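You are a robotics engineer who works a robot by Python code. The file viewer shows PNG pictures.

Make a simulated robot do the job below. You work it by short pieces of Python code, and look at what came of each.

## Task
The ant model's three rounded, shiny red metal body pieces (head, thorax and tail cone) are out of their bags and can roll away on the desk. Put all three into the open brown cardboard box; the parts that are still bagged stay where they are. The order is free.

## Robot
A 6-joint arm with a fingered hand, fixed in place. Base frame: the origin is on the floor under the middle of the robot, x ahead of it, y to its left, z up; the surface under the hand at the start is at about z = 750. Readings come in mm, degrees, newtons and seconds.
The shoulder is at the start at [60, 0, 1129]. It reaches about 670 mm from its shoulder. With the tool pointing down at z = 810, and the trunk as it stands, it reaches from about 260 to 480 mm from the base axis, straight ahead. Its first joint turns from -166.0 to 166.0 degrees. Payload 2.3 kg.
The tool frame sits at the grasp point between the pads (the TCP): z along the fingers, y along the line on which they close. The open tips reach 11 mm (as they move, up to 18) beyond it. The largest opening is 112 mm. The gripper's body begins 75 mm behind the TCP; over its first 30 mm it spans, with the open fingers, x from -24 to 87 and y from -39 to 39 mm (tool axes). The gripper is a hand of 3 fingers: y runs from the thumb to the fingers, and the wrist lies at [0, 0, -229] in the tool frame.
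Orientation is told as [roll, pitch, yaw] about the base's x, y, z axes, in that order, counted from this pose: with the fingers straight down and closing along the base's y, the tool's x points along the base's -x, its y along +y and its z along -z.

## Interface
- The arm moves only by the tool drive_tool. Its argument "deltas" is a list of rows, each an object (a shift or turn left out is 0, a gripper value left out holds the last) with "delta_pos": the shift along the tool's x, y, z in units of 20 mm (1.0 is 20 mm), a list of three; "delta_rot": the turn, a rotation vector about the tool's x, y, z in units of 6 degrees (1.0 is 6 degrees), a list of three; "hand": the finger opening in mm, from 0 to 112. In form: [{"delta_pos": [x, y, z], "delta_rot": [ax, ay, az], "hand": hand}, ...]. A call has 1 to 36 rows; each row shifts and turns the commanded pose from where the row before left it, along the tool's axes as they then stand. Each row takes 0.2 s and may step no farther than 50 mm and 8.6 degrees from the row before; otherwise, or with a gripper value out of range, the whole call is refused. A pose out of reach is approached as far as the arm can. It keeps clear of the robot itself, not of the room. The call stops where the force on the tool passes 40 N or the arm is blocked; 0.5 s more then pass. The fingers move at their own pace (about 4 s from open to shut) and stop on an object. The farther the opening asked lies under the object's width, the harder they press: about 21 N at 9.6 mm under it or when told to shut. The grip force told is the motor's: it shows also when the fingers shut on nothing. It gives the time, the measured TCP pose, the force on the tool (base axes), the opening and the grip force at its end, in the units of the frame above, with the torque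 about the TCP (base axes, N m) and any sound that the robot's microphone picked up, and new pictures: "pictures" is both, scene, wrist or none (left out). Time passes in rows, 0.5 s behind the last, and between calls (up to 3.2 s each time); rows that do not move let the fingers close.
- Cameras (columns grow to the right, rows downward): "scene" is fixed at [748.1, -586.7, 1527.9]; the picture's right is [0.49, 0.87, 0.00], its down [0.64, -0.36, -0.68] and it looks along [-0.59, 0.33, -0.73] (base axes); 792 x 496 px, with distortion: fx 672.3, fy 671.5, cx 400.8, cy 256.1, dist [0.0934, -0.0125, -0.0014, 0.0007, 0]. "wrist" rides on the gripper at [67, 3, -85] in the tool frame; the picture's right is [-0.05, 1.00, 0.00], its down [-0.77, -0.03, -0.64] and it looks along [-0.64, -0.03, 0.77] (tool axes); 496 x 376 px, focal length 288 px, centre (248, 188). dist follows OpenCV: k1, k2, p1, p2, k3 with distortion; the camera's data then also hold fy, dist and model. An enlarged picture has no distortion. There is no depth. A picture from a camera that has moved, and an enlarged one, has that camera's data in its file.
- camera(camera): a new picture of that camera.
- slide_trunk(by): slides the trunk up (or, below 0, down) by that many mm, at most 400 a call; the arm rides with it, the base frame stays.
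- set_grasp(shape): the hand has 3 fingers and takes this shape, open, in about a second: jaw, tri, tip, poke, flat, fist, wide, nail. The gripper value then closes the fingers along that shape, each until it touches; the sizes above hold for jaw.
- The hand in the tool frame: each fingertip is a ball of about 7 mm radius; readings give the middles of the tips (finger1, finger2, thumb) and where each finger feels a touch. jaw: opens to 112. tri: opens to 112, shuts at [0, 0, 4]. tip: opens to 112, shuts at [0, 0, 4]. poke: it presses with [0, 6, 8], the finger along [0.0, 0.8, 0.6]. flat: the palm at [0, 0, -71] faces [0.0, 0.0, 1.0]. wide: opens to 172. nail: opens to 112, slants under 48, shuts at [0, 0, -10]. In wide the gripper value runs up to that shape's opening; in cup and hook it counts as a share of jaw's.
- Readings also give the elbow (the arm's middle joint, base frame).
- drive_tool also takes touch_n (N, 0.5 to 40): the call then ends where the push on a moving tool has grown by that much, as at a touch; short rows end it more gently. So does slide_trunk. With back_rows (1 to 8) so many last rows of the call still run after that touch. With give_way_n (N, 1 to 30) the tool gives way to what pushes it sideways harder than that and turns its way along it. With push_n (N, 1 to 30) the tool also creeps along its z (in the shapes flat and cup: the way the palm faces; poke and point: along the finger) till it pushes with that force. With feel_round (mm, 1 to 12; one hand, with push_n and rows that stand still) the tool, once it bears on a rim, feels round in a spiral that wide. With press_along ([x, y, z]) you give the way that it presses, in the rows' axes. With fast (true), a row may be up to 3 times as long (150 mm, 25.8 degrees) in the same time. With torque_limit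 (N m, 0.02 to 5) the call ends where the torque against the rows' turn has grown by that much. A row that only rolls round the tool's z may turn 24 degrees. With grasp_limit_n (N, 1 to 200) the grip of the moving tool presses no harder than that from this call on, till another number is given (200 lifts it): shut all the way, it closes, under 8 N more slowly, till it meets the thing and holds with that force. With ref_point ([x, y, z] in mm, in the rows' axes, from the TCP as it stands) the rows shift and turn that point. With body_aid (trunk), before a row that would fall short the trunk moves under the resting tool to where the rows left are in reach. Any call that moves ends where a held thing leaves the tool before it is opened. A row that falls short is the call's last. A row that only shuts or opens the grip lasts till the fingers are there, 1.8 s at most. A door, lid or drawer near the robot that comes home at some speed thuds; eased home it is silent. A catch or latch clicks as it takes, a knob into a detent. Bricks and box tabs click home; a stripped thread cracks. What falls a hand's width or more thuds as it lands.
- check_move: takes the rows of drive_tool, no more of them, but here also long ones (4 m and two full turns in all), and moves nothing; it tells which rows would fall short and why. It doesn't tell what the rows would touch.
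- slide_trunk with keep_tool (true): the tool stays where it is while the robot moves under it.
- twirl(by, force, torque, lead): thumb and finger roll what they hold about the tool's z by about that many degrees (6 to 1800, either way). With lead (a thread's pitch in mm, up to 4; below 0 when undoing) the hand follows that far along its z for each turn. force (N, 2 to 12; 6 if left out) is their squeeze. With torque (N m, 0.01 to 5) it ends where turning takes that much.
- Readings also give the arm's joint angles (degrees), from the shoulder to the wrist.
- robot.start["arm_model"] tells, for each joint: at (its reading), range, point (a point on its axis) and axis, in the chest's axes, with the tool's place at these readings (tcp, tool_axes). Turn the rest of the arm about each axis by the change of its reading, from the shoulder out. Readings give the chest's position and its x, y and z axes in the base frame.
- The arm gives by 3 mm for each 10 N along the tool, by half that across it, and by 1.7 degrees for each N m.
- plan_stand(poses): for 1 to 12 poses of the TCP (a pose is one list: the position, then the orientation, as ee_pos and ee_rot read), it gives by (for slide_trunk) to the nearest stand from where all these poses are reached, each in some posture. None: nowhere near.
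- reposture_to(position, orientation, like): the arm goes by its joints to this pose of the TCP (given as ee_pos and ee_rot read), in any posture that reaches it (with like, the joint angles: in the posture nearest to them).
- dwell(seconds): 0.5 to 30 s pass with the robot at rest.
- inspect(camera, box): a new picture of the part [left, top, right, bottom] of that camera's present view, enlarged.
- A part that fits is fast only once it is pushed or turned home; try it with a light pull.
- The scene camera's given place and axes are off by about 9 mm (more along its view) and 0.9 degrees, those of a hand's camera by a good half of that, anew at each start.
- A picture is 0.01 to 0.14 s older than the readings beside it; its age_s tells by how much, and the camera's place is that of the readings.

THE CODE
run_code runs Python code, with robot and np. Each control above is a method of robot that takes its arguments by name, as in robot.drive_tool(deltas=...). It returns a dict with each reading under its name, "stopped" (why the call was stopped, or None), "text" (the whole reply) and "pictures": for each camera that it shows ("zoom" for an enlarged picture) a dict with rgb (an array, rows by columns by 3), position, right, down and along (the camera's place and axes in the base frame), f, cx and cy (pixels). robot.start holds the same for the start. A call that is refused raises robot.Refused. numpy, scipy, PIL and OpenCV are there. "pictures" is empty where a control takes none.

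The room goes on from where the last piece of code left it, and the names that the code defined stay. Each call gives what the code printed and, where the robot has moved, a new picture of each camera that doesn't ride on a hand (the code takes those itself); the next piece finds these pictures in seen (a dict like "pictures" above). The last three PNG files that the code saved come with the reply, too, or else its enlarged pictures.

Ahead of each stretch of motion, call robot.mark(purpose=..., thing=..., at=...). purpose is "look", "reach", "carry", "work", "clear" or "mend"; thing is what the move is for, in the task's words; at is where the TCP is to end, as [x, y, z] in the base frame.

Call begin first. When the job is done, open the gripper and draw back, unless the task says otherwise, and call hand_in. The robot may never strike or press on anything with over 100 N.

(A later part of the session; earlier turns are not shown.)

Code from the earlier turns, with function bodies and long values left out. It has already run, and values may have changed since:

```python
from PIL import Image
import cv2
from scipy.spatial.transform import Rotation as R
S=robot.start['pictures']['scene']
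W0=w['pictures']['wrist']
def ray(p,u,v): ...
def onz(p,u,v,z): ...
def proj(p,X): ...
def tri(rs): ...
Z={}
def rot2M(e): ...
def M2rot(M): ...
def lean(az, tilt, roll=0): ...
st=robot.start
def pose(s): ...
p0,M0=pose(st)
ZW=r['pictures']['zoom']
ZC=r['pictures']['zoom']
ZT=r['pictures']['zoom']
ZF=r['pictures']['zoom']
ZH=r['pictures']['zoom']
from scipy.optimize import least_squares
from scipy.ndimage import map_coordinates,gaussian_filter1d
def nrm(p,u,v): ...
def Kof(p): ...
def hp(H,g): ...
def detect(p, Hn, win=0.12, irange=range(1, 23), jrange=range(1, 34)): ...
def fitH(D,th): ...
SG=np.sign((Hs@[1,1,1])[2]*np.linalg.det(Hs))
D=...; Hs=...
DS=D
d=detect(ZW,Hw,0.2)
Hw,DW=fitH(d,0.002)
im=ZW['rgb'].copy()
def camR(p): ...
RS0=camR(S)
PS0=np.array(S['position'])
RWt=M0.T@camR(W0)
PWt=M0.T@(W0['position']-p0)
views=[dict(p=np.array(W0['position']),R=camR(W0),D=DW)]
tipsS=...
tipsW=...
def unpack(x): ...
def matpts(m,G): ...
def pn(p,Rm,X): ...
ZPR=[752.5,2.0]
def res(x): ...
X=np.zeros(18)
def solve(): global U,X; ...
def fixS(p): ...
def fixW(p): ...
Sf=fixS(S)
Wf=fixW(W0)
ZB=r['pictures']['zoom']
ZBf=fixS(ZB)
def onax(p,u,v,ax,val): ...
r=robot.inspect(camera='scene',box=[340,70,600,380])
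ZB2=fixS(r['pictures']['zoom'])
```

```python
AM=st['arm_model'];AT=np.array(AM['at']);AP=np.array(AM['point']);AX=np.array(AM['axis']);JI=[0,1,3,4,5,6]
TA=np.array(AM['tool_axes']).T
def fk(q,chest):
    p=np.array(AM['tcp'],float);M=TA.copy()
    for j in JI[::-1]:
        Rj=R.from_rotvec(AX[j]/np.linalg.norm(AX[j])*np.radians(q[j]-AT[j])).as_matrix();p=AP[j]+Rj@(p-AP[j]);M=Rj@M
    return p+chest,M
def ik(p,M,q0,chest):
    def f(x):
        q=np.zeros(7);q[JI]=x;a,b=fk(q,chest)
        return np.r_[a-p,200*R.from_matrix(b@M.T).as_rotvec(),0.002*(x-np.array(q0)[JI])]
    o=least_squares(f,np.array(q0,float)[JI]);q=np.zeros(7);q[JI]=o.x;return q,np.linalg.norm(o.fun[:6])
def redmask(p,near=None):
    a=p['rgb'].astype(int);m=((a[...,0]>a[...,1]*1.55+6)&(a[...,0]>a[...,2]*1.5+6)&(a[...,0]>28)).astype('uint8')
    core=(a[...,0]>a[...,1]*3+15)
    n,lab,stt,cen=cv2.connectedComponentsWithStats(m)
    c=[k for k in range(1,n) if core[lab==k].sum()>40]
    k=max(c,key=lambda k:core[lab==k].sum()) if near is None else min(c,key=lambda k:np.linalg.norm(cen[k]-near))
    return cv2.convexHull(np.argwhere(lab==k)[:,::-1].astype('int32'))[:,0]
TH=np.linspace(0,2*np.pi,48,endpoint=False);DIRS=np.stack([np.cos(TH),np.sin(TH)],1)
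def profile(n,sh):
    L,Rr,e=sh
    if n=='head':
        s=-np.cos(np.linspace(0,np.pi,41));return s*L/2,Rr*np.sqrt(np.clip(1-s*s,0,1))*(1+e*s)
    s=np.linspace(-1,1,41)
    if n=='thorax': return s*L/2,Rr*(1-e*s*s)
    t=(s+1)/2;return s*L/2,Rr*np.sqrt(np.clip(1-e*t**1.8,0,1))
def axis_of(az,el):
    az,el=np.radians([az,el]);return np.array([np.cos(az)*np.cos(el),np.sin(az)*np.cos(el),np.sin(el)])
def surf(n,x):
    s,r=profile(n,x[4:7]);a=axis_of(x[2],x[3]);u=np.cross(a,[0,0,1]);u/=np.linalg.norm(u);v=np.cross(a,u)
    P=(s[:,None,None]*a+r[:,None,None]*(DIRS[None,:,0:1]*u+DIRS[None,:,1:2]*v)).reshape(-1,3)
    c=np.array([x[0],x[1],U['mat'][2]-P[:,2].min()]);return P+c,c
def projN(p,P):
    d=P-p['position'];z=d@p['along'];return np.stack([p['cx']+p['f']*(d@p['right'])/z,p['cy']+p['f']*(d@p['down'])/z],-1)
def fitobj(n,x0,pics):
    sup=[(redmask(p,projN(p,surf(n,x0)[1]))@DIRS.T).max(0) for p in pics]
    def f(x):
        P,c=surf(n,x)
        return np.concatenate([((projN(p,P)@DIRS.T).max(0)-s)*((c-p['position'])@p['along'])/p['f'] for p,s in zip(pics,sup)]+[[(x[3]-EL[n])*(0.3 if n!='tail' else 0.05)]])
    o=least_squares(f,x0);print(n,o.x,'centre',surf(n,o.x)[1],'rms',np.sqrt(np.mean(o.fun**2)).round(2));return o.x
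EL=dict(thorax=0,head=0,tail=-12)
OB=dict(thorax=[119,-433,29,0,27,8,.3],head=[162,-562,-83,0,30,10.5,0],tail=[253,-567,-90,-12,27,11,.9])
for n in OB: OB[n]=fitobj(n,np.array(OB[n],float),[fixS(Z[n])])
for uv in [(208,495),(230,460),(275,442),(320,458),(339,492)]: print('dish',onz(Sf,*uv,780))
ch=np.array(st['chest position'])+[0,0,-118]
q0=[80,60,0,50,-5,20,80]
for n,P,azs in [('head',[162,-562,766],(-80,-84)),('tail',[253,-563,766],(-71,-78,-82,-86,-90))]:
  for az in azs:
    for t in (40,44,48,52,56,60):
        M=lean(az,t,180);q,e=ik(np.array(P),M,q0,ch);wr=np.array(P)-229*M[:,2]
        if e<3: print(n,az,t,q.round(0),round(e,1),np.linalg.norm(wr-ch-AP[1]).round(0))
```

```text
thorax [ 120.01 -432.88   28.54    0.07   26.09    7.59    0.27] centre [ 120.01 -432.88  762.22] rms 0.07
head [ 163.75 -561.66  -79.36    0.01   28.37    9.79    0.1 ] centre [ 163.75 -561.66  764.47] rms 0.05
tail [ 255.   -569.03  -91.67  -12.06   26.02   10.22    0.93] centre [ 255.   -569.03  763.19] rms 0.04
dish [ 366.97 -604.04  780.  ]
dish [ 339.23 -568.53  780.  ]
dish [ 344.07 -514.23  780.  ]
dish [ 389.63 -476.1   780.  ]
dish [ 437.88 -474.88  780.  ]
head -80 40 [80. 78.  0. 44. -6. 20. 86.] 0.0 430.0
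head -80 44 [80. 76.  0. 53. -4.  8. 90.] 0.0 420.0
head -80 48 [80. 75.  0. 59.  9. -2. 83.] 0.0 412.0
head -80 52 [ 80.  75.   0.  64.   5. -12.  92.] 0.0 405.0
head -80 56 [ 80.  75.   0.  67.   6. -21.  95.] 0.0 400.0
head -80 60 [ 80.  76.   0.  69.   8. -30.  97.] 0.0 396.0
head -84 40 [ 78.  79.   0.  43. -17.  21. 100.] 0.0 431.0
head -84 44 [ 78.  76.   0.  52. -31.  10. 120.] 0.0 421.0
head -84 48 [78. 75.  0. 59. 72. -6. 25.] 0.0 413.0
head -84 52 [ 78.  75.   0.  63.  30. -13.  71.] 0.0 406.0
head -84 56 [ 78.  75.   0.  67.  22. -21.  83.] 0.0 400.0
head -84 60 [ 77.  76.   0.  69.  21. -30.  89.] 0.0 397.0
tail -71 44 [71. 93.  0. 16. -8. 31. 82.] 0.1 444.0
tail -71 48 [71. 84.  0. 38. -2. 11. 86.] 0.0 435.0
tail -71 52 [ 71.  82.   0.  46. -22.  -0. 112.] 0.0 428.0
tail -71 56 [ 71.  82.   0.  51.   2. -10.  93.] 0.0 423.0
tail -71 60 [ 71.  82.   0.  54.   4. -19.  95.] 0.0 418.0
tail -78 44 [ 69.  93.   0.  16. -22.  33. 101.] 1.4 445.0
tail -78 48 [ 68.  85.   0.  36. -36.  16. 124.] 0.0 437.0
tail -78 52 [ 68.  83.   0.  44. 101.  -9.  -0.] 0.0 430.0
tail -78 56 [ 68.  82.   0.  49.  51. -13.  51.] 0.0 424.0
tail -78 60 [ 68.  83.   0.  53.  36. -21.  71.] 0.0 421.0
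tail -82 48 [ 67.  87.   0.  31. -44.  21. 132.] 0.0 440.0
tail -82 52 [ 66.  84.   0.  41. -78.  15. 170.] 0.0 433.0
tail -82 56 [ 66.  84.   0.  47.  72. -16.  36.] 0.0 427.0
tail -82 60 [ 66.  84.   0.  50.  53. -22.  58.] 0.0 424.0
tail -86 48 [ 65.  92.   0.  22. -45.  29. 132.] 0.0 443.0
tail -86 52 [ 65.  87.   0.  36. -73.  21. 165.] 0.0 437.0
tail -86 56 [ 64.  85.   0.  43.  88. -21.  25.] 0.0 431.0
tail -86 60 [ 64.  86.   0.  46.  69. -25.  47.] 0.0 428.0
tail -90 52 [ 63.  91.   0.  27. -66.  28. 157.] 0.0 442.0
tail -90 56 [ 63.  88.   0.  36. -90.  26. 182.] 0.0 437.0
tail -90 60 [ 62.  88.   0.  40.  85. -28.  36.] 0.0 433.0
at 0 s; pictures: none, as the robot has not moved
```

```python
from scipy.interpolate import PchipInterpolator
SH=np.array([60.,0])
def key(P,laz,tilt,xaz):
    d=np.array(P[:2])-SH;return np.array([np.degrees(np.arctan2(d[1],d[0])),np.hypot(*d),P[2],laz,tilt,xaz],float)
def k2pose(k):
    a=np.radians(k[0]);return np.array([SH[0]+k[1]*np.cos(a),SH[1]+k[1]*np.sin(a),k[2]]),lean(k[3],k[4],k[3]+180-k[5])
def path(keys,vmax=32,wmax=7.5,ramp=3):
    keys=np.array(keys)
    def seglen(a,b,n=20):
        ps=[k2pose(a+(b-a)*t) for t in np.linspace(0,1,n+1)]
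        return sum(max(np.linalg.norm(q[0]-p[0])/vmax,np.degrees(R.from_matrix(p[1].T@q[1]).magnitude())/wmax) for p,q in zip(ps,ps[1:]))
    u=np.r_[0,np.cumsum([max(seglen(a,b),1e-3)**0.7 for a,b in zip(keys,keys[1:])])]
    f=PchipInterpolator(u,keys);uu=np.linspace(0,u[-1],300);K=f(uu)
    s=np.r_[0,np.cumsum([seglen(a,b,1)+1e-9 for a,b in zip(K,K[1:])])]
    n=2
    while True:
        v=np.minimum(1,np.minimum(np.arange(1,n+1),np.arange(n,0,-1))/ramp)
        if v.sum()>=s[-1]:break
        n+=1
    return [k2pose(f(np.interp(t,s,uu))) for t in np.cumsum(v)/v.sum()*s[-1]]
def rows_of(start,poses,hands=None):
    p,M=start;out=[]
    for i,(q,N) in enumerate(poses):
        d=dict(delta_pos=[float(a) for a in M.T@(q-p)/20],delta_rot=[float(a) for a in np.degrees(R.from_matrix(M.T@N).as_rotvec())/6])
        if hands is not None: d['hand']=float(hands[i] if np.ndim(hands) else hands)
        out.append(d);p,M=q,N
    return out
def joints_of(s,poses):
    q=np.array(s['joint angles']);c=np.array(s['chest position'])
    for p,M in poses:
        q,e=ik(p,M,q,c);print(p.round(0),q.round(0),round(e,1),np.linalg.norm(p-229*M[:,2]-c-AP[1]).round(0))
def show(s): print(s['text'])
kpre=key([119,-429,815],-70,4,28.5)
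robot.mark(purpose='reach',thing='red thorax',at=[120,-433,767])
cur=robot.slide_trunk(by=-118);show(cur)
k0=key(cur['ee_pos'],-70,0,180)
ps=path([k0,key([235,-335,880],-70,2,100),kpre],wmax=8.2)
joints_of(cur,ps)
rows=rows_of(pose(cur),ps,np.maximum(34,112-5.5*np.arange(1,len(ps)+1)))
print(len(rows),robot.check_move(deltas=rows)['text'])
```

```text
t: 1.9
ee_pos: [260.0, -153.2, 915.2]
ee_rot: [-0.1, -0.1, 0.0]
wrist_force: [0.5, 0.2, -0.3]
ft_torque: [0.01, -0.02, -0.02]
finger_gap: 112.0
grasp_force: 0.0
shape: jaw
fingertips: [[10.5, 62.7, 5.2], [-9.7, 61.8, 4.5], [-0.6, -63.7, 4.4]]
joint angles: [37.5, 7.5, 0.0, 115.8, -18.1, 66.4, -145.5]
elbow: [108.7, -34.3, 1231.9]
trunk travel left (down, up): [-366.0, 224.0]
chest position: [-0.5, 0.6, 1010.6]
chest axes: [[1.0, 0.0, 0.0008], [0.0, 1.0, -0.0007], [-0.0008, 0.0007, 1.0]]
[ 262. -159.  915.] [  38.    8.    0.  115.  -18.   67. -144.] 0.0 289.0
[ 265. -172.  913.] [  40.   11.    0.  112.  -19.   67. -140.] 0.0 297.0
[ 268. -191.  911.] [  43.   14.    0.  107.  -19.   68. -135.] 0.0 309.0
[ 269. -211.  908.] [  45.   18.    0.  103.  -19.   69. -130.] 0.0 321.0
[ 269. -230.  905.] [  48.   21.    0.   99.  -20.   70. -125.] 0.0 331.0
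[ 267. -249.  902.] [  50.   24.    0.   95.  -20.   70. -119.] 0.0 342.0
[ 264. -268.  898.] [  53.   27.    0.   91.  -20.   71. -114.] 0.0 352.0
[ 259. -286.  894.] [  55.   30.    0.   87.  -20.   72. -109.] 0.0 360.0
[ 252. -303.  889.] [  57.   33.    0.   83.  -21.   73. -104.] 0.0 369.0
[ 245. -319.  885.] [ 60.  36.   0.  80. -21.  74. -98.] 0.0 376.0
[ 235. -335.  880.] [ 62.  38.   0.  77. -21.  74. -93.] 0.0 382.0
[ 225. -349.  875.] [ 65.  41.   0.  74. -21.  74. -88.] 0.0 388.0
[ 214. -362.  869.] [ 67.  43.   0.  71. -21.  75. -82.] 0.0 393.0
[ 202. -375.  863.] [ 69.  46.   0.  68. -21.  75. -77.] 0.0 398.0
[ 190. -387.  856.] [ 72.  48.   0.  65. -21.  75. -71.] 0.0 403.0
[ 177. -398.  849.] [ 74.  51.   0.  63. -21.  75. -65.] 0.0 407.0
[ 163. -407.  841.] [ 76.  53.   0.  60. -21.  75. -60.] 0.0 411.0
[ 149. -416.  833.] [ 78.  55.   0.  58. -20.  75. -54.] 0.0 414.0
[ 134. -423.  824.] [ 81.  57.   0.  56. -20.  74. -48.] 0.0 417.0
[ 124. -427.  818.] [ 82.  59.   0.  55. -20.  73. -44.] 0.0 418.0
[ 119. -429.  815.] [ 83.  59.   0.  55. -19.  73. -42.] 0.0 418.0
21 every row is in reach
fingertips at the last pose, as now bent (base frame): [[158.0, -479.0, 812.0], [141.0, -488.0, 813.0], [90.0, -374.0, 805.0]]
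at 2 s; pictures: scene
```

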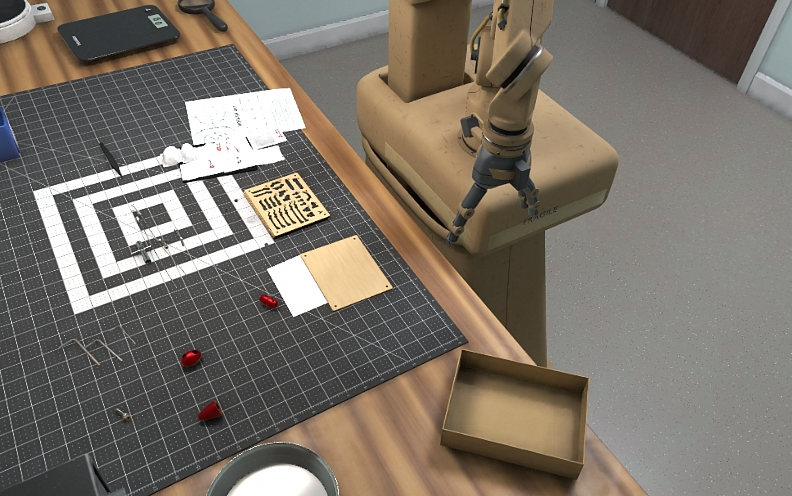

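```python
def Hpred(pf):
    m=U['mat'];o=matpts(m,np.array([[0,0],[1,0],[0,1]],float));A=np.array([pf['right'],pf['down'],pf['along']])
    return A@np.stack([o[1]-o[0],o[2]-o[0],o[0]-pf['position']],1)
def addview(p):
    H=Hpred(fixW(p));d=detect(p,H,0.2)
    if len(d)<8: print('few',len(d));return
    H,d=fitH(d,0.003);d=detect(p,H,0.1);H,d=fitH(d,0.002)
    print('grid pts',len(d),np.std(hp(H,d[:,:2])-d[:,2:])*288)
    views.append(dict(p=np.array(p['position']),R=camR(p),D=d));solve()
def fixV(p,k=-1):
    e=X[18:].reshape(-1,6)[k];v=views[k];q=dict(p);q['position']=v['p']+e[:3]+v['R']@U['dp']
    q['right'],q['down'],q['along']=(v['R']@U['dR']@R.from_rotvec(np.radians(e[3:])).as_matrix()).T;return q
cur=robot.drive_tool(deltas=rows,pictures='wrist');show(cur)
print('aim',ps[-1][0],M2rot(ps[-1][1]))
W1=cur['pictures']['wrist'];Image.fromarray(W1['rgb']).resize((992,752)).save('a.png')
addview(W1)
```

```text
t: 7.3
ee_pos: [123.4, -428.3, 814.4]
ee_rot: [3.9, -0.5, -151.7]
wrist_force: [-0.2, -0.2, 0.4]
ft_torque: [0.0, 0.01, 0.01]
finger_gap: 35.2
grasp_force: 0.1
shape: jaw
fingertips: [[9.8, 24.7, 4.4], [-9.9, 24.2, 4.2], [0.1, -22.5, 3.1]]
joint angles: [82.1, 59.7, 0.0, 54.2, -19.5, 73.3, -41.3]
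elbow: [89.3, -211.0, 1102.2]
joints allow a turn about the tool's z of: [210.0, -130.0]
trunk travel left (down, up): [-366.0, 224.0]
chest position: [-0.9, -1.8, 1011.2]
chest axes: [[1.0, 0.0, 0.001], [0.0, 1.0, 0.0003], [-0.001, -0.0003, 1.0]]
aim [ 119. -429.  815.] [   3.96   -0.59 -151.52]
grid pts 45 0.1580544947567083
cost 45.76795182824349 
scene [ 12.19 -16.81   5.     0.93   1.75  -0.2 ] [1.67 2.14 1.53 0.02 0.12 0.12] 
wrist [ 6.24 -1.04  3.35  0.45  0.52 -0.24] [0.49 0.53 0.64 0.08 0.13 0.14] 
mat [ 306.73 -224.87  754.03   -0.12   25.35   25.35] [0.55 0.56 0.88 0.17 0.06 0.07]
[[ 0.06  0.03 -0.03 -0.01 -0.    0.  ]
 [ 0.07  0.12 -0.12  0.04  0.01 -0.01]]
at 7 s; pictures: scene, a.png
```

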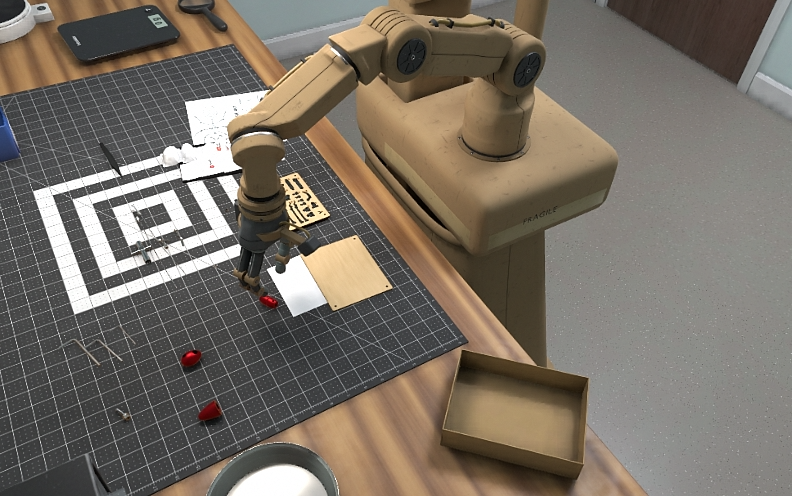

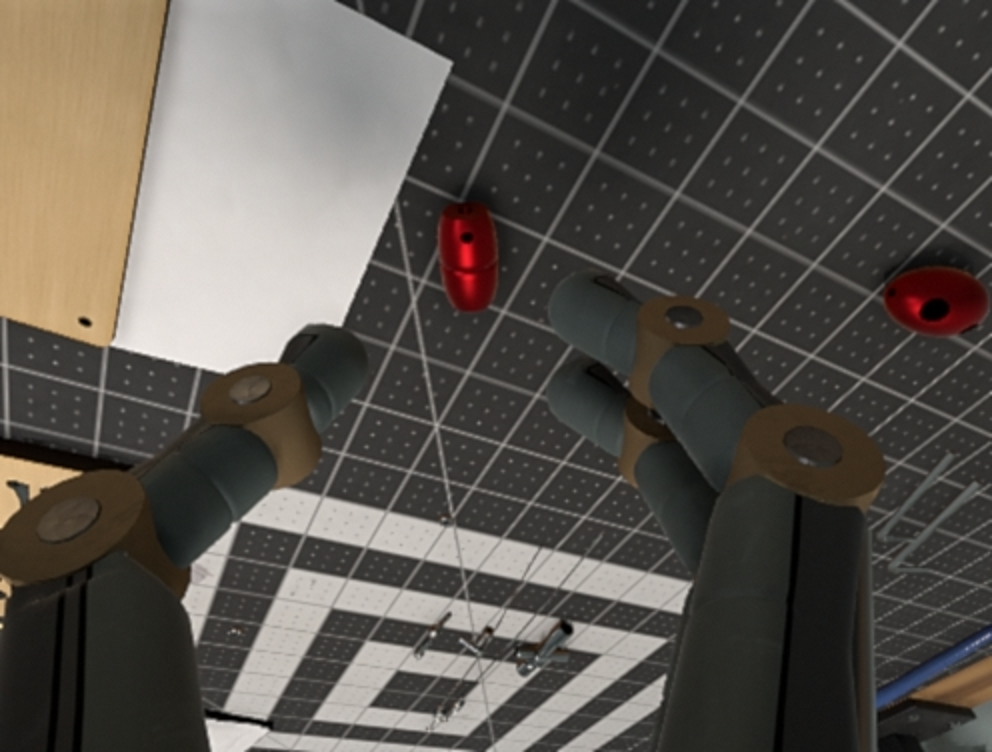

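```python
r=robot.camera(camera='wrist');print([k for k in r]);W1b=r['pictures']['wrist']
print(W1['position'],W1b['position'])
def pose_from_cam(p):
    M=camR(p)@RWt.T;return np.array(p['position'])-M@PWt,M
pc,Mc=pose(cur);print('mount now',Mc.T@(W1['position']-pc),PWt,np.degrees(R.from_matrix(Mc.T@camR(W1)@RWt.T).as_rotvec()))
a,b=pose_from_cam(W1b);print(a,M2rot(b))
views.pop();addview(W1b)
zt=robot.inspect(camera='wrist',box=[130,80,330,232])['pictures']['zoom'];ztf=fixV(zt)
zh=fixV(robot.inspect(camera='wrist',box=[400,115,496,188])['pictures']['zoom'])
OB['thorax']=fitobj('thorax',OB['thorax'],[fixS(Z['thorax']),ztf])
OB['head']=fitobj('head',OB['head'],[fixS(Z['head']),zh])
def drawtips(p,pose_,tips):
    im=p['rgb'].copy()
    for t in tips:
        Xp=pose_[0]+pose_[1]@np.array(t);uv=proj(p,Xp);rad=7*p['f']/((Xp-p['position'])@p['along'])
        cv2.circle(im,tuple(int(round(a)) for a in uv),int(round(rad)),(0,255,0),1)
    return Image.fromarray(im)
drawtips(ztf,(a,b),cur['fingertips']).resize((992,752)).save('a.png')
zs=fixS(robot.inspect(camera='scene',box=[210,245,330,320])['pictures']['zoom'])
drawtips(zs,(a,b),cur['fingertips']).save('b.png')
print(robot.check_move(deltas=[dict(delta_pos=[0,0,0])])['text'])
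```

```text
['stopped', 'text', 'taken', 'pictures']
[ 179.7 -393.9  900.3] [ 179.7 -393.9  900.3]
mount now [ 65.13   2.29 -86.52] [ 67.81   3.18 -85.8 ] [-0.06  0.07 -0.07]
[ 120.79 -428.86  815.  ] [   3.96   -0.43 -151.62]
grid pts 44 0.15232330080726442
cost 44.0063264745853 
scene [ 12.21 -16.78   4.97   0.93   1.75  -0.2 ] [1.67 2.14 1.53 0.02 0.12 0.12] 
wrist [ 6.22 -1.04  3.33  0.45  0.52 -0.24] [0.49 0.53 0.64 0.08 0.13 0.14] 
mat [ 306.74 -224.87  754.05   -0.12   25.35   25.35] [0.55 0.56 0.88 0.17 0.06 0.07]
[[ 0.06  0.03 -0.03 -0.01 -0.    0.01]
 [ 0.07  0.12 -0.12  0.04  0.01 -0.01]]
thorax [ 118.65 -434.02   28.45   -0.09   26.01    7.57    0.25] centre [ 118.65 -434.02  761.61] rms 0.14
head [ 162.17 -563.18  -75.98    2.91   28.9     9.66    0.08] centre [ 162.17 -563.18  763.7 ] rms 0.21
every row is in reach
fingertips at the last pose, as now bent (base frame): [[140.0, -446.0, 811.0], [122.0, -455.0, 811.0], [108.0, -408.0, 809.0]]
at 7 s; pictures: scene, a.png, b.png
```

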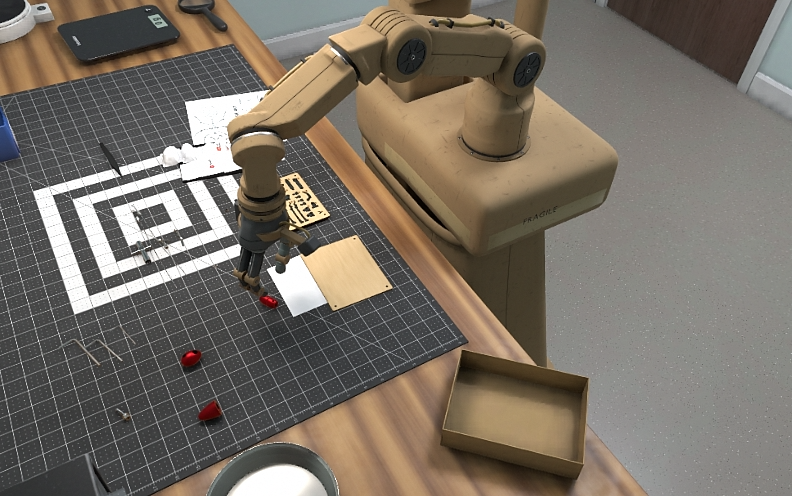

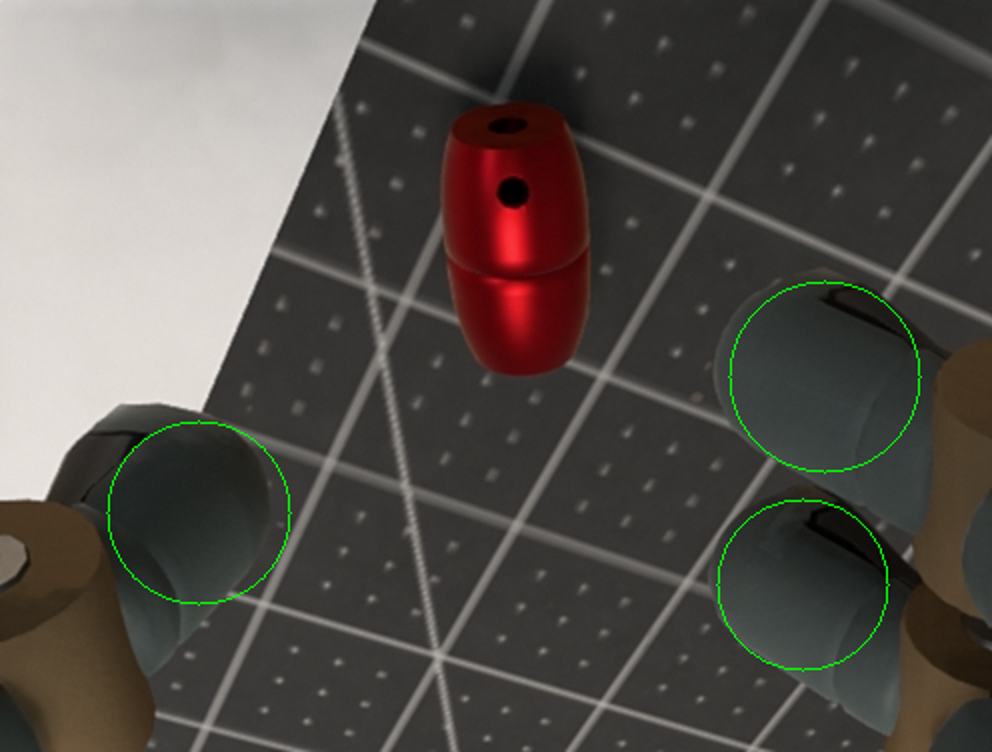

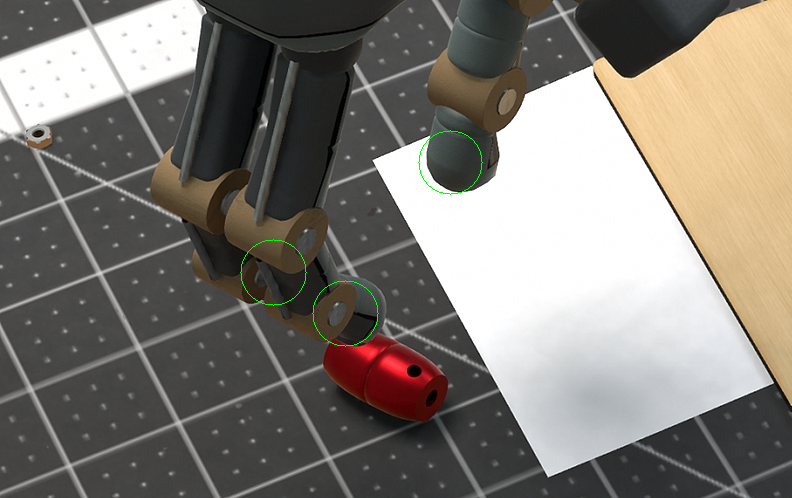

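```python
PWt=np.array([66.8,2.9,-85.4]);p0,_=pose_from_cam(W0)
tipsS=[(p0+M0@np.array(t),nrm(ZH,*uv)) for t,uv in zip([[10,62.7,4.5],[-10,62.7,4.5],[0,-63.7,3.7]],[(607,166),(666,216),(127,377)])]
tipsW+=[(np.array(t),nrm(zt,uv[0]/2,uv[1]/2)) for t,uv in zip([[10,24,4.3],[-10,24,4.3],[0,-24.5,3.2]],[(818,372),(800,582),(180,505)])]
solve()
ztf=fixV(zt);OB['thorax']=fitobj('thorax',OB['thorax'],[fixS(Z['thorax']),ztf])
act=pose_from_cam(W1b);print(act[0])
c=surf('thorax',OB['thorax'])[1]
tgt=np.array([c[0]-0.1,c[1]+0.3,U['mat'][2]+12.3]);Mg=k2pose(kpre)[1]
ps=[(act[0]+(tgt-act[0])*np.array([min(1,1.6*t),min(1,1.6*t),t]),Mg) for t in (.2,.42,.64,.8,.9,.96,1)]
robot.mark(purpose='reach',thing='red thorax',at=[float(a) for a in tgt.round()])
cur=robot.drive_tool(deltas=rows_of((act[0],Mg),ps,30),touch_n=3,pictures='wrist');show(cur)
W2=cur['pictures']['wrist'];act=pose_from_cam(W2);print(tgt,act[0],M2rot(act[1]))
Image.fromarray(W2['rgb']).resize((992,752)).save('a.png')
addview(W2)
print('thorax in tool',act[1].T@(c-act[0]))
```

```text
cost 43.85197377825583 
scene [ 12.58 -14.24   4.67   0.94   1.62  -0.34] [1.51 2.02 1.43 0.02 0.11 0.11] 
wrist [ 6.1  -1.27  2.72  0.47  0.66 -0.38] [0.42 0.43 0.62 0.08 0.12 0.13] 
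mat [ 306.32 -224.32  754.59    0.08   25.32   25.32] [0.54 0.53 0.83 0.15 0.06 0.06]
[[ 0.09  0.07 -0.05 -0.02  0.01  0.01]
 [-0.04  0.06 -0.05  0.03  0.01 -0.02]]
thorax [ 119.18 -433.89   28.65   -0.08   25.98    7.56    0.25] centre [ 119.18 -433.89  762.15] rms 0.13
[ 121.79 -428.6   815.41]
t: 10.3
ee_pos: [117.0, -434.1, 766.6]
ee_rot: [3.9, -0.5, -151.7]
wrist_force: [-0.2, 0.4, 0.8]
ft_torque: [-0.03, 0.0, -0.01]
finger_gap: 30.5
grasp_force: 0.0
shape: jaw
fingertips: [[10.1, 22.2, 4.7], [-10.7, 21.6, 4.1], [0.7, -22.4, 3.4]]
joint angles: [82.8, 67.4, 0.0, 51.6, -17.3, 67.1, -40.2]
elbow: [87.0, -221.8, 1072.3]
joints allow a turn about the tool's z of: [210.0, -130.0]
trunk travel left (down, up): [-366.0, 224.0]
chest position: [-1.0, -1.7, 1011.2]
chest axes: [[1.0, 0.0, 0.0011], [0.0, 1.0, 0.0002], [-0.0011, -0.0002, 1.0]]
stopped in row 7: the force on the tool changed by as much as was asked; the commanded pose now lies on the row's line, as far along as the tool got
[ 119.08 -433.59  766.89] [ 117.83 -433.57  767.27] [   3.92   -0.4  -151.57]
grid pts 33 0.14594300089657228
cost 57.361552932850955 
scene [ 13.32 -13.91   4.76   0.94   1.58  -0.38] [1.36 1.94 1.33 0.02 0.1  0.11] 
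wrist [ 6.11 -1.16  2.78  0.48  0.69 -0.42] [0.38 0.41 0.61 0.06 0.11 0.12] 
mat [ 306.47 -224.18  754.3     0.13   25.33   25.34] [0.51 0.51 0.75 0.15 0.06 0.06]
[[ 0.08  0.09 -0.07 -0.01  0.02  0.01]
 [ 0.27  0.06 -0.27  0.03  0.01 -0.02]
 [-0.35 -0.05  0.28 -0.   -0.   -0.01]]
thorax in tool [1.07 0.58 5.16]
at 10 s; pictures: scene, a.png
```

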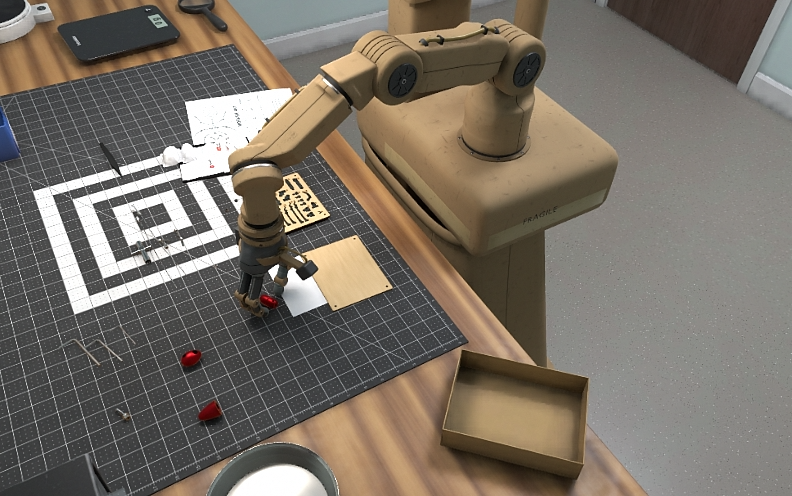

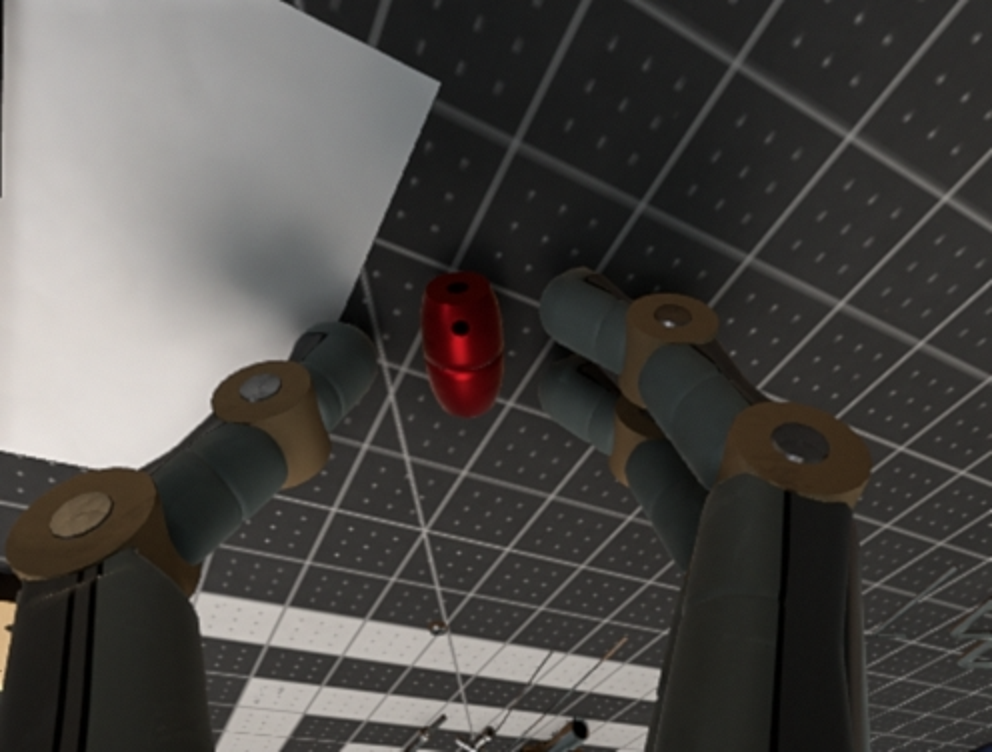

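```python
cur=robot.drive_tool(deltas=[dict(hand=4),dict(hand=4)],grasp_limit_n=8,pictures='wrist');show(cur)
z=robot.inspect(camera='wrist',box=[150,110,320,239])['pictures']['zoom']
Image.fromarray(z['rgb']).resize((992,752)).save('a.png')
Image.fromarray(robot.inspect(camera='scene',box=[210,260,330,335])['pictures']['zoom']['rgb']).save('b.png')
```

```text
t: 11.2
ee_pos: [117.0, -434.3, 766.3]
ee_rot: [3.9, -0.5, -151.7]
wrist_force: [-0.7, 0.4, 1.2]
mean force: [-0.28, -0.11, 0.23]
ft_torque: [0.01, -0.02, 0.01]
finger_gap: 11.2
grasp_force: 8.0
shape: jaw
fingertips: [[8.9, 11.7, 4.1], [-10.2, 11.5, 4.3], [-0.2, -11.9, 3.7]]
touch: [[7.6, 8.4, 4.4], [-9.2, 6.4, 5.6], [0.0, -7.0, 4.1]]
joint angles: [82.8, 67.4, 0.0, 51.6, -17.3, 67.0, -40.2]
elbow: [87.0, -221.8, 1072.3]
joints allow a turn about the tool's z of: [210.0, -130.0]
trunk travel left (down, up): [-366.0, 224.0]
chest position: [-1.0, -1.8, 1011.2]
chest axes: [[1.0, 0.0, 0.0011], [0.0, 1.0, 0.0003], [-0.0011, -0.0003, 1.0]]
at 11 s; pictures: scene, a.png, b.png
```

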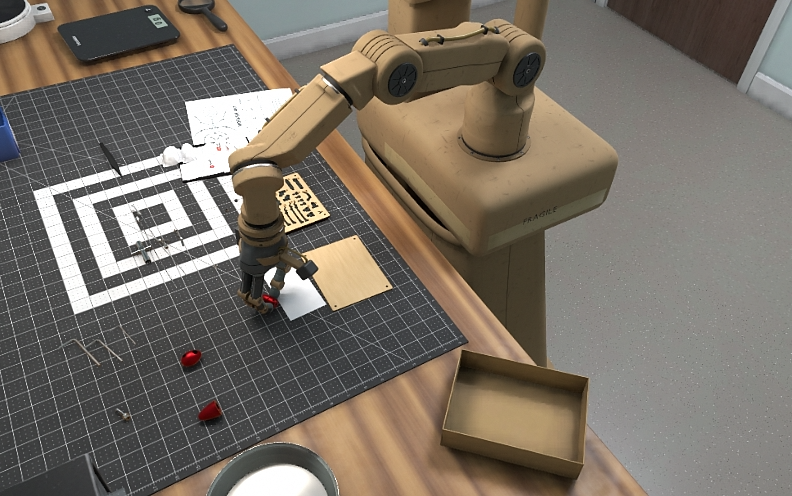

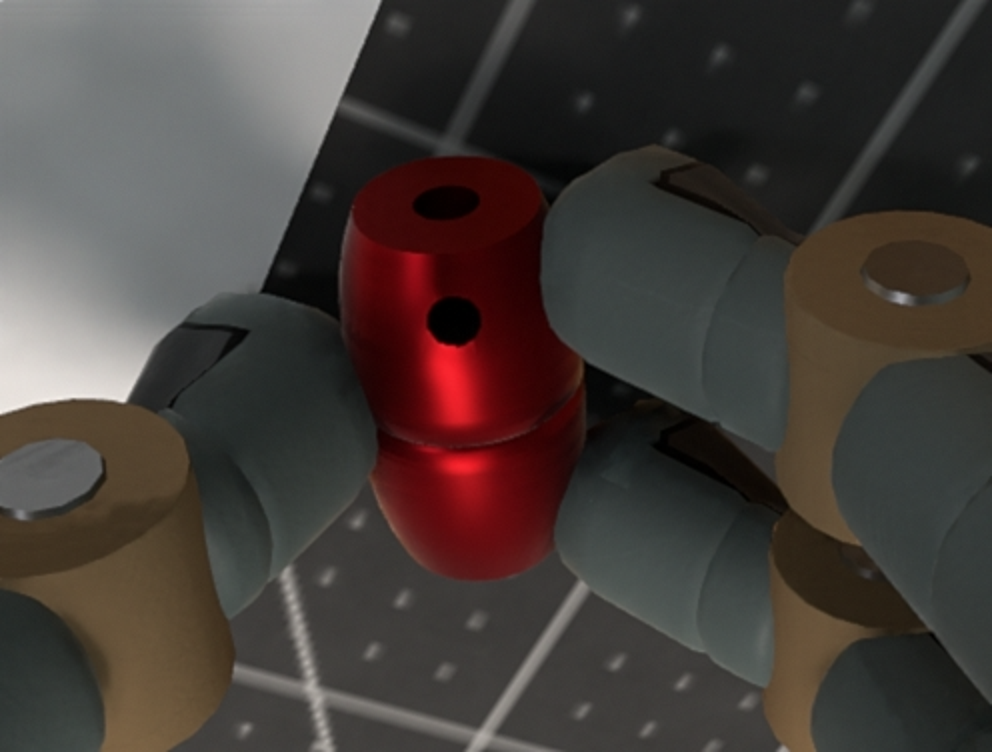

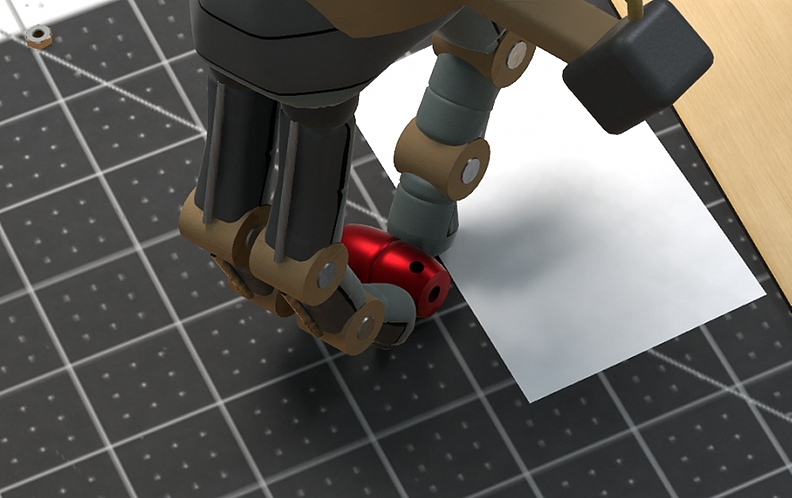

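```python
zs=fixS(robot.inspect(camera='scene',box=[210,260,330,335])['pictures']['zoom'])
act=pose_from_cam(cur['pictures']['wrist'])
zf=fixW(z)
for n,a,b in [('f1 dip',(365,328),(916,265)),('th dip',(471,170),(45,472))]:
    P,e=tri([ray(zs,*a),ray(zf,b[0]/2,b[1]/2)]);print(n,act[1].T@(P-act[0]),e[0])
def ontool(p,uv,xv):
    o,d=ray(p,*uv);o=act[1].T@(o-act[0]);d=act[1].T@d;return o+d*(xv-o[0])/d[0]
print('f1 pip',ontool(zs,(326,260),19),'th pip',ontool(zs,(517,53),10))
zb=fixS(robot.inspect(camera='scene',box=[420,330,620,490])['pictures']['zoom'])
Sf=fixS(S);Wf=fixV(W0,0)
BC=np.array([tri([ray(zb,*s),ray(Wf,*ww)])[0] for s,ww in [((217,62),(166.5,120.5)),((610,149),(265,190.5)),((590,415),(214,232)),((156,311),(120,179))]]);print(BC,BC.mean(0))
for k,uv in [(0,(211,116)),(1,(589,198)),(3,(151,359)),(2,(570,462))]:
    print(tri([ray(zb,*uv),(BC[k],np.array([0,0,1.]))]))
kg=key(act[0],-70,4,28.5)
keys=[kg,key(act[0]+[6,6,45],-70,4,26),key([290,-350,850],-55,4,0),key([432,-208,828],-42,4,-28),key([446,-202,795],-40,4,-32),key([447,-203,768.5],-40,4,-32)]
ps=path(keys,vmax=34,ramp=4);joints_of(cur,ps)
rows=rows_of(k2pose(kg),ps);print(len(rows),robot.check_move(deltas=rows)['text'])
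```

```text
f1 dip [17.84 25.42 -9.31] 0.2165496736148641
th dip [ 10.38 -20.3  -15.18] 0.2770457829200051
f1 pip [ 19.    36.17 -41.13] th pip [ 10.   -38.53 -37.13]
[[ 347.24 -246.01  791.82]
 [ 463.44 -125.9   790.54]
 [ 551.32 -210.86  788.88]
 [ 434.47 -331.78  790.08]] [ 449.12 -228.64  790.33]
(array([ 347.56, -245.63,  751.52]), [np.float64(0.4978262958139992), np.float64(0.4978262958139643)])
(array([ 463.29, -125.99,  752.68]), [np.float64(0.17151433969851754), np.float64(0.1715143396983735)])
(array([ 434.54, -331.69,  751.82]), [np.float64(0.11256049689653147), np.float64(0.11256049689652327)])
(array([ 551.56, -210.74,  750.08]), [np.float64(0.27063876144415555), np.float64(0.2706387614441486)])
[ 118. -433.  775.] [ 83.  65.   0.  54. -17.  67. -40.] 0.0 419.0
[ 119. -431.  792.] [ 83.  62.   0.  56. -18.  69. -40.] 0.0 417.0
[ 126. -427.  816.] [ 82.  58.   0.  57. -19.  71. -37.] 0.0 415.0
[ 155. -417.  830.] [ 77.  55.   0.  59. -19.  72. -29.] 0.0 412.0
[ 186. -406.  837.] [ 73.  53.   0.  61. -20.  73. -20.] 0.0 410.0
[ 216. -392.  843.] [ 68.  52.   0.  62. -20.  73. -11.] 0.0 408.0
[ 246. -377.  847.] [ 64.  51.   0.  63. -20.  74.  -2.] 0.0 407.0
[ 275. -360.  850.] [ 59.  50.   0.  63. -20.  74.   8.] 0.0 406.0
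[ 303. -341.  850.] [ 54.  50.   0.  63. -21.  74.  17.] 0.0 406.0
[ 330. -321.  849.] [ 50.  50.   0.  63. -21.  74.  26.] 0.0 407.0
[ 355. -299.  847.] [ 45.  51.   0.  63. -21.  74.  36.] 0.0 407.0
[ 378. -275.  844.] [ 40.  52.   0.  62. -21.  73.  45.] 0.0 408.0
[ 400. -250.  841.] [ 36.  52.   0.  61. -21.  73.  54.] 0.0 409.0
[ 420. -223.  835.] [ 31.  54.   0.  61. -21.  73.  64.] 0.0 410.0
[ 439. -204.  818.] [ 27.  58.   0.  57. -21.  72.  73.] 0.0 415.0
[ 446. -202.  794.] [ 27.  63.   0.  54. -20.  70.  76.] 0.0 419.0
[ 447. -203.  777.] [ 27.  65.   0.  53. -20.  68.  77.] 0.0 420.0
[ 447. -203.  768.] [ 27.  67.   0.  53. -19.  66.  78.] 0.0 421.0
18 every row is in reach
fingertips at the last pose, as now bent (base frame): [[448.0, -219.0, 764.0], [431.0, -208.0, 763.0], [453.0, -193.0, 765.0]]
at 11 s; pictures: scene, 124_zoom.png, 125_zoom.png
```

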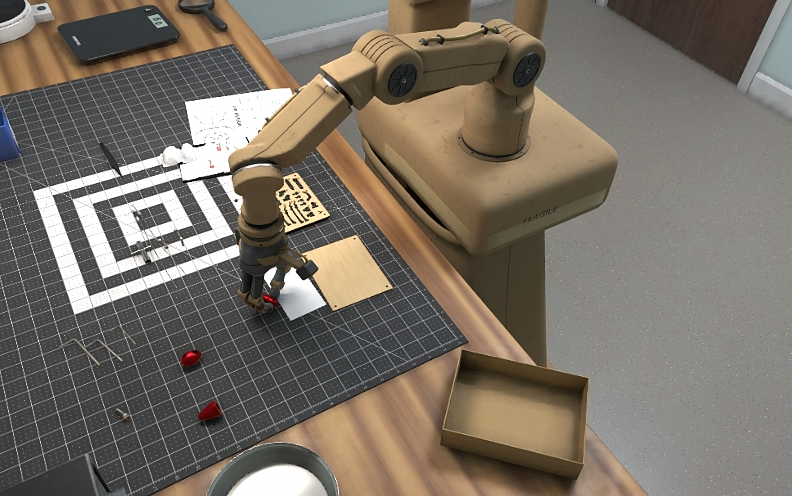

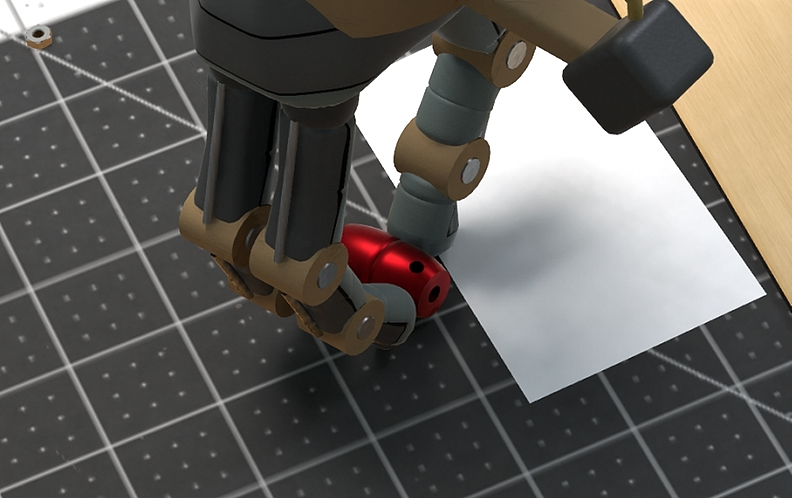

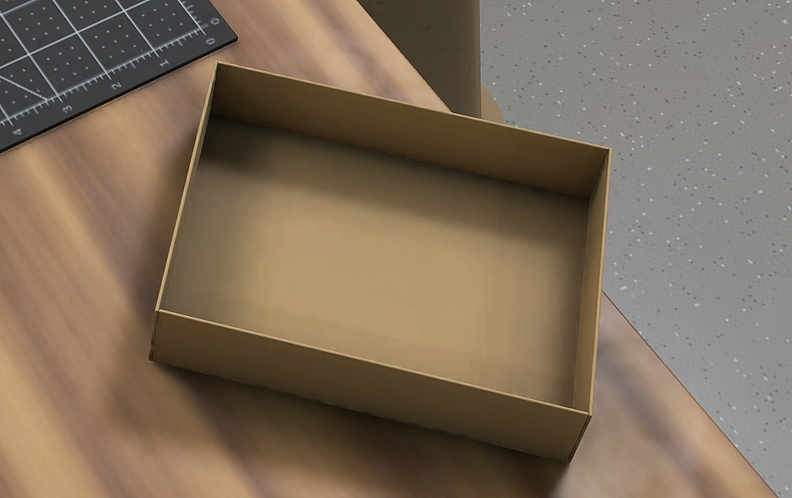

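```python
keys[-1]=key([447,-203,769.5],-40,4,-32);kb=key([447,-203,766.3],-40,4,-32)
ps=path(keys,vmax=32,ramp=5)+[k2pose(kb)]
robot.mark(purpose='carry',thing='red thorax',at=[447,-203,766])
cur=robot.drive_tool(deltas=rows_of(k2pose(kg),ps),pictures='wrist');show(cur)
Wc=cur['pictures']['wrist'];print(pose_from_cam(Wc)[0]);Image.fromarray(Wc['rgb']).resize((992,752)).save('a.png')
Image.fromarray(robot.inspect(camera='scene',box=[420,330,620,490])['pictures']['zoom']['rgb']).save('b.png')
```

```text
t: 16.3
ee_pos: [445.2, -203.6, 766.8]
ee_rot: [0.5, 3.8, 148.0]
wrist_force: [-0.7, -0.3, 0.1]
ft_torque: [-0.02, 0.01, -0.01]
finger_gap: 11.1
grasp_force: 8.1
shape: jaw
fingertips: [[8.9, 11.7, 4.1], [-10.2, 11.5, 4.3], [-0.2, -11.9, 3.7]]
touch: [[8.7, 8.1, 5.7], [-8.8, 6.1, 5.7], [-0.5, -7.1, 5.7]]
joint angles: [27.4, 67.4, 0.0, 52.0, -19.2, 66.8, 76.9]
elbow: [259.6, -100.3, 1072.8]
joints allow a turn about the tool's z of: [90.0, -250.0]
trunk travel left (down, up): [-366.0, 224.0]
chest position: [-0.0, -0.9, 1012.1]
chest axes: [[1.0, 0.0, 0.0001], [0.0, 1.0, -0.0004], [-0.0001, 0.0004, 1.0]]
[ 445.42 -203.61  766.54]
at 16 s; pictures: scene, a.png, b.png
```

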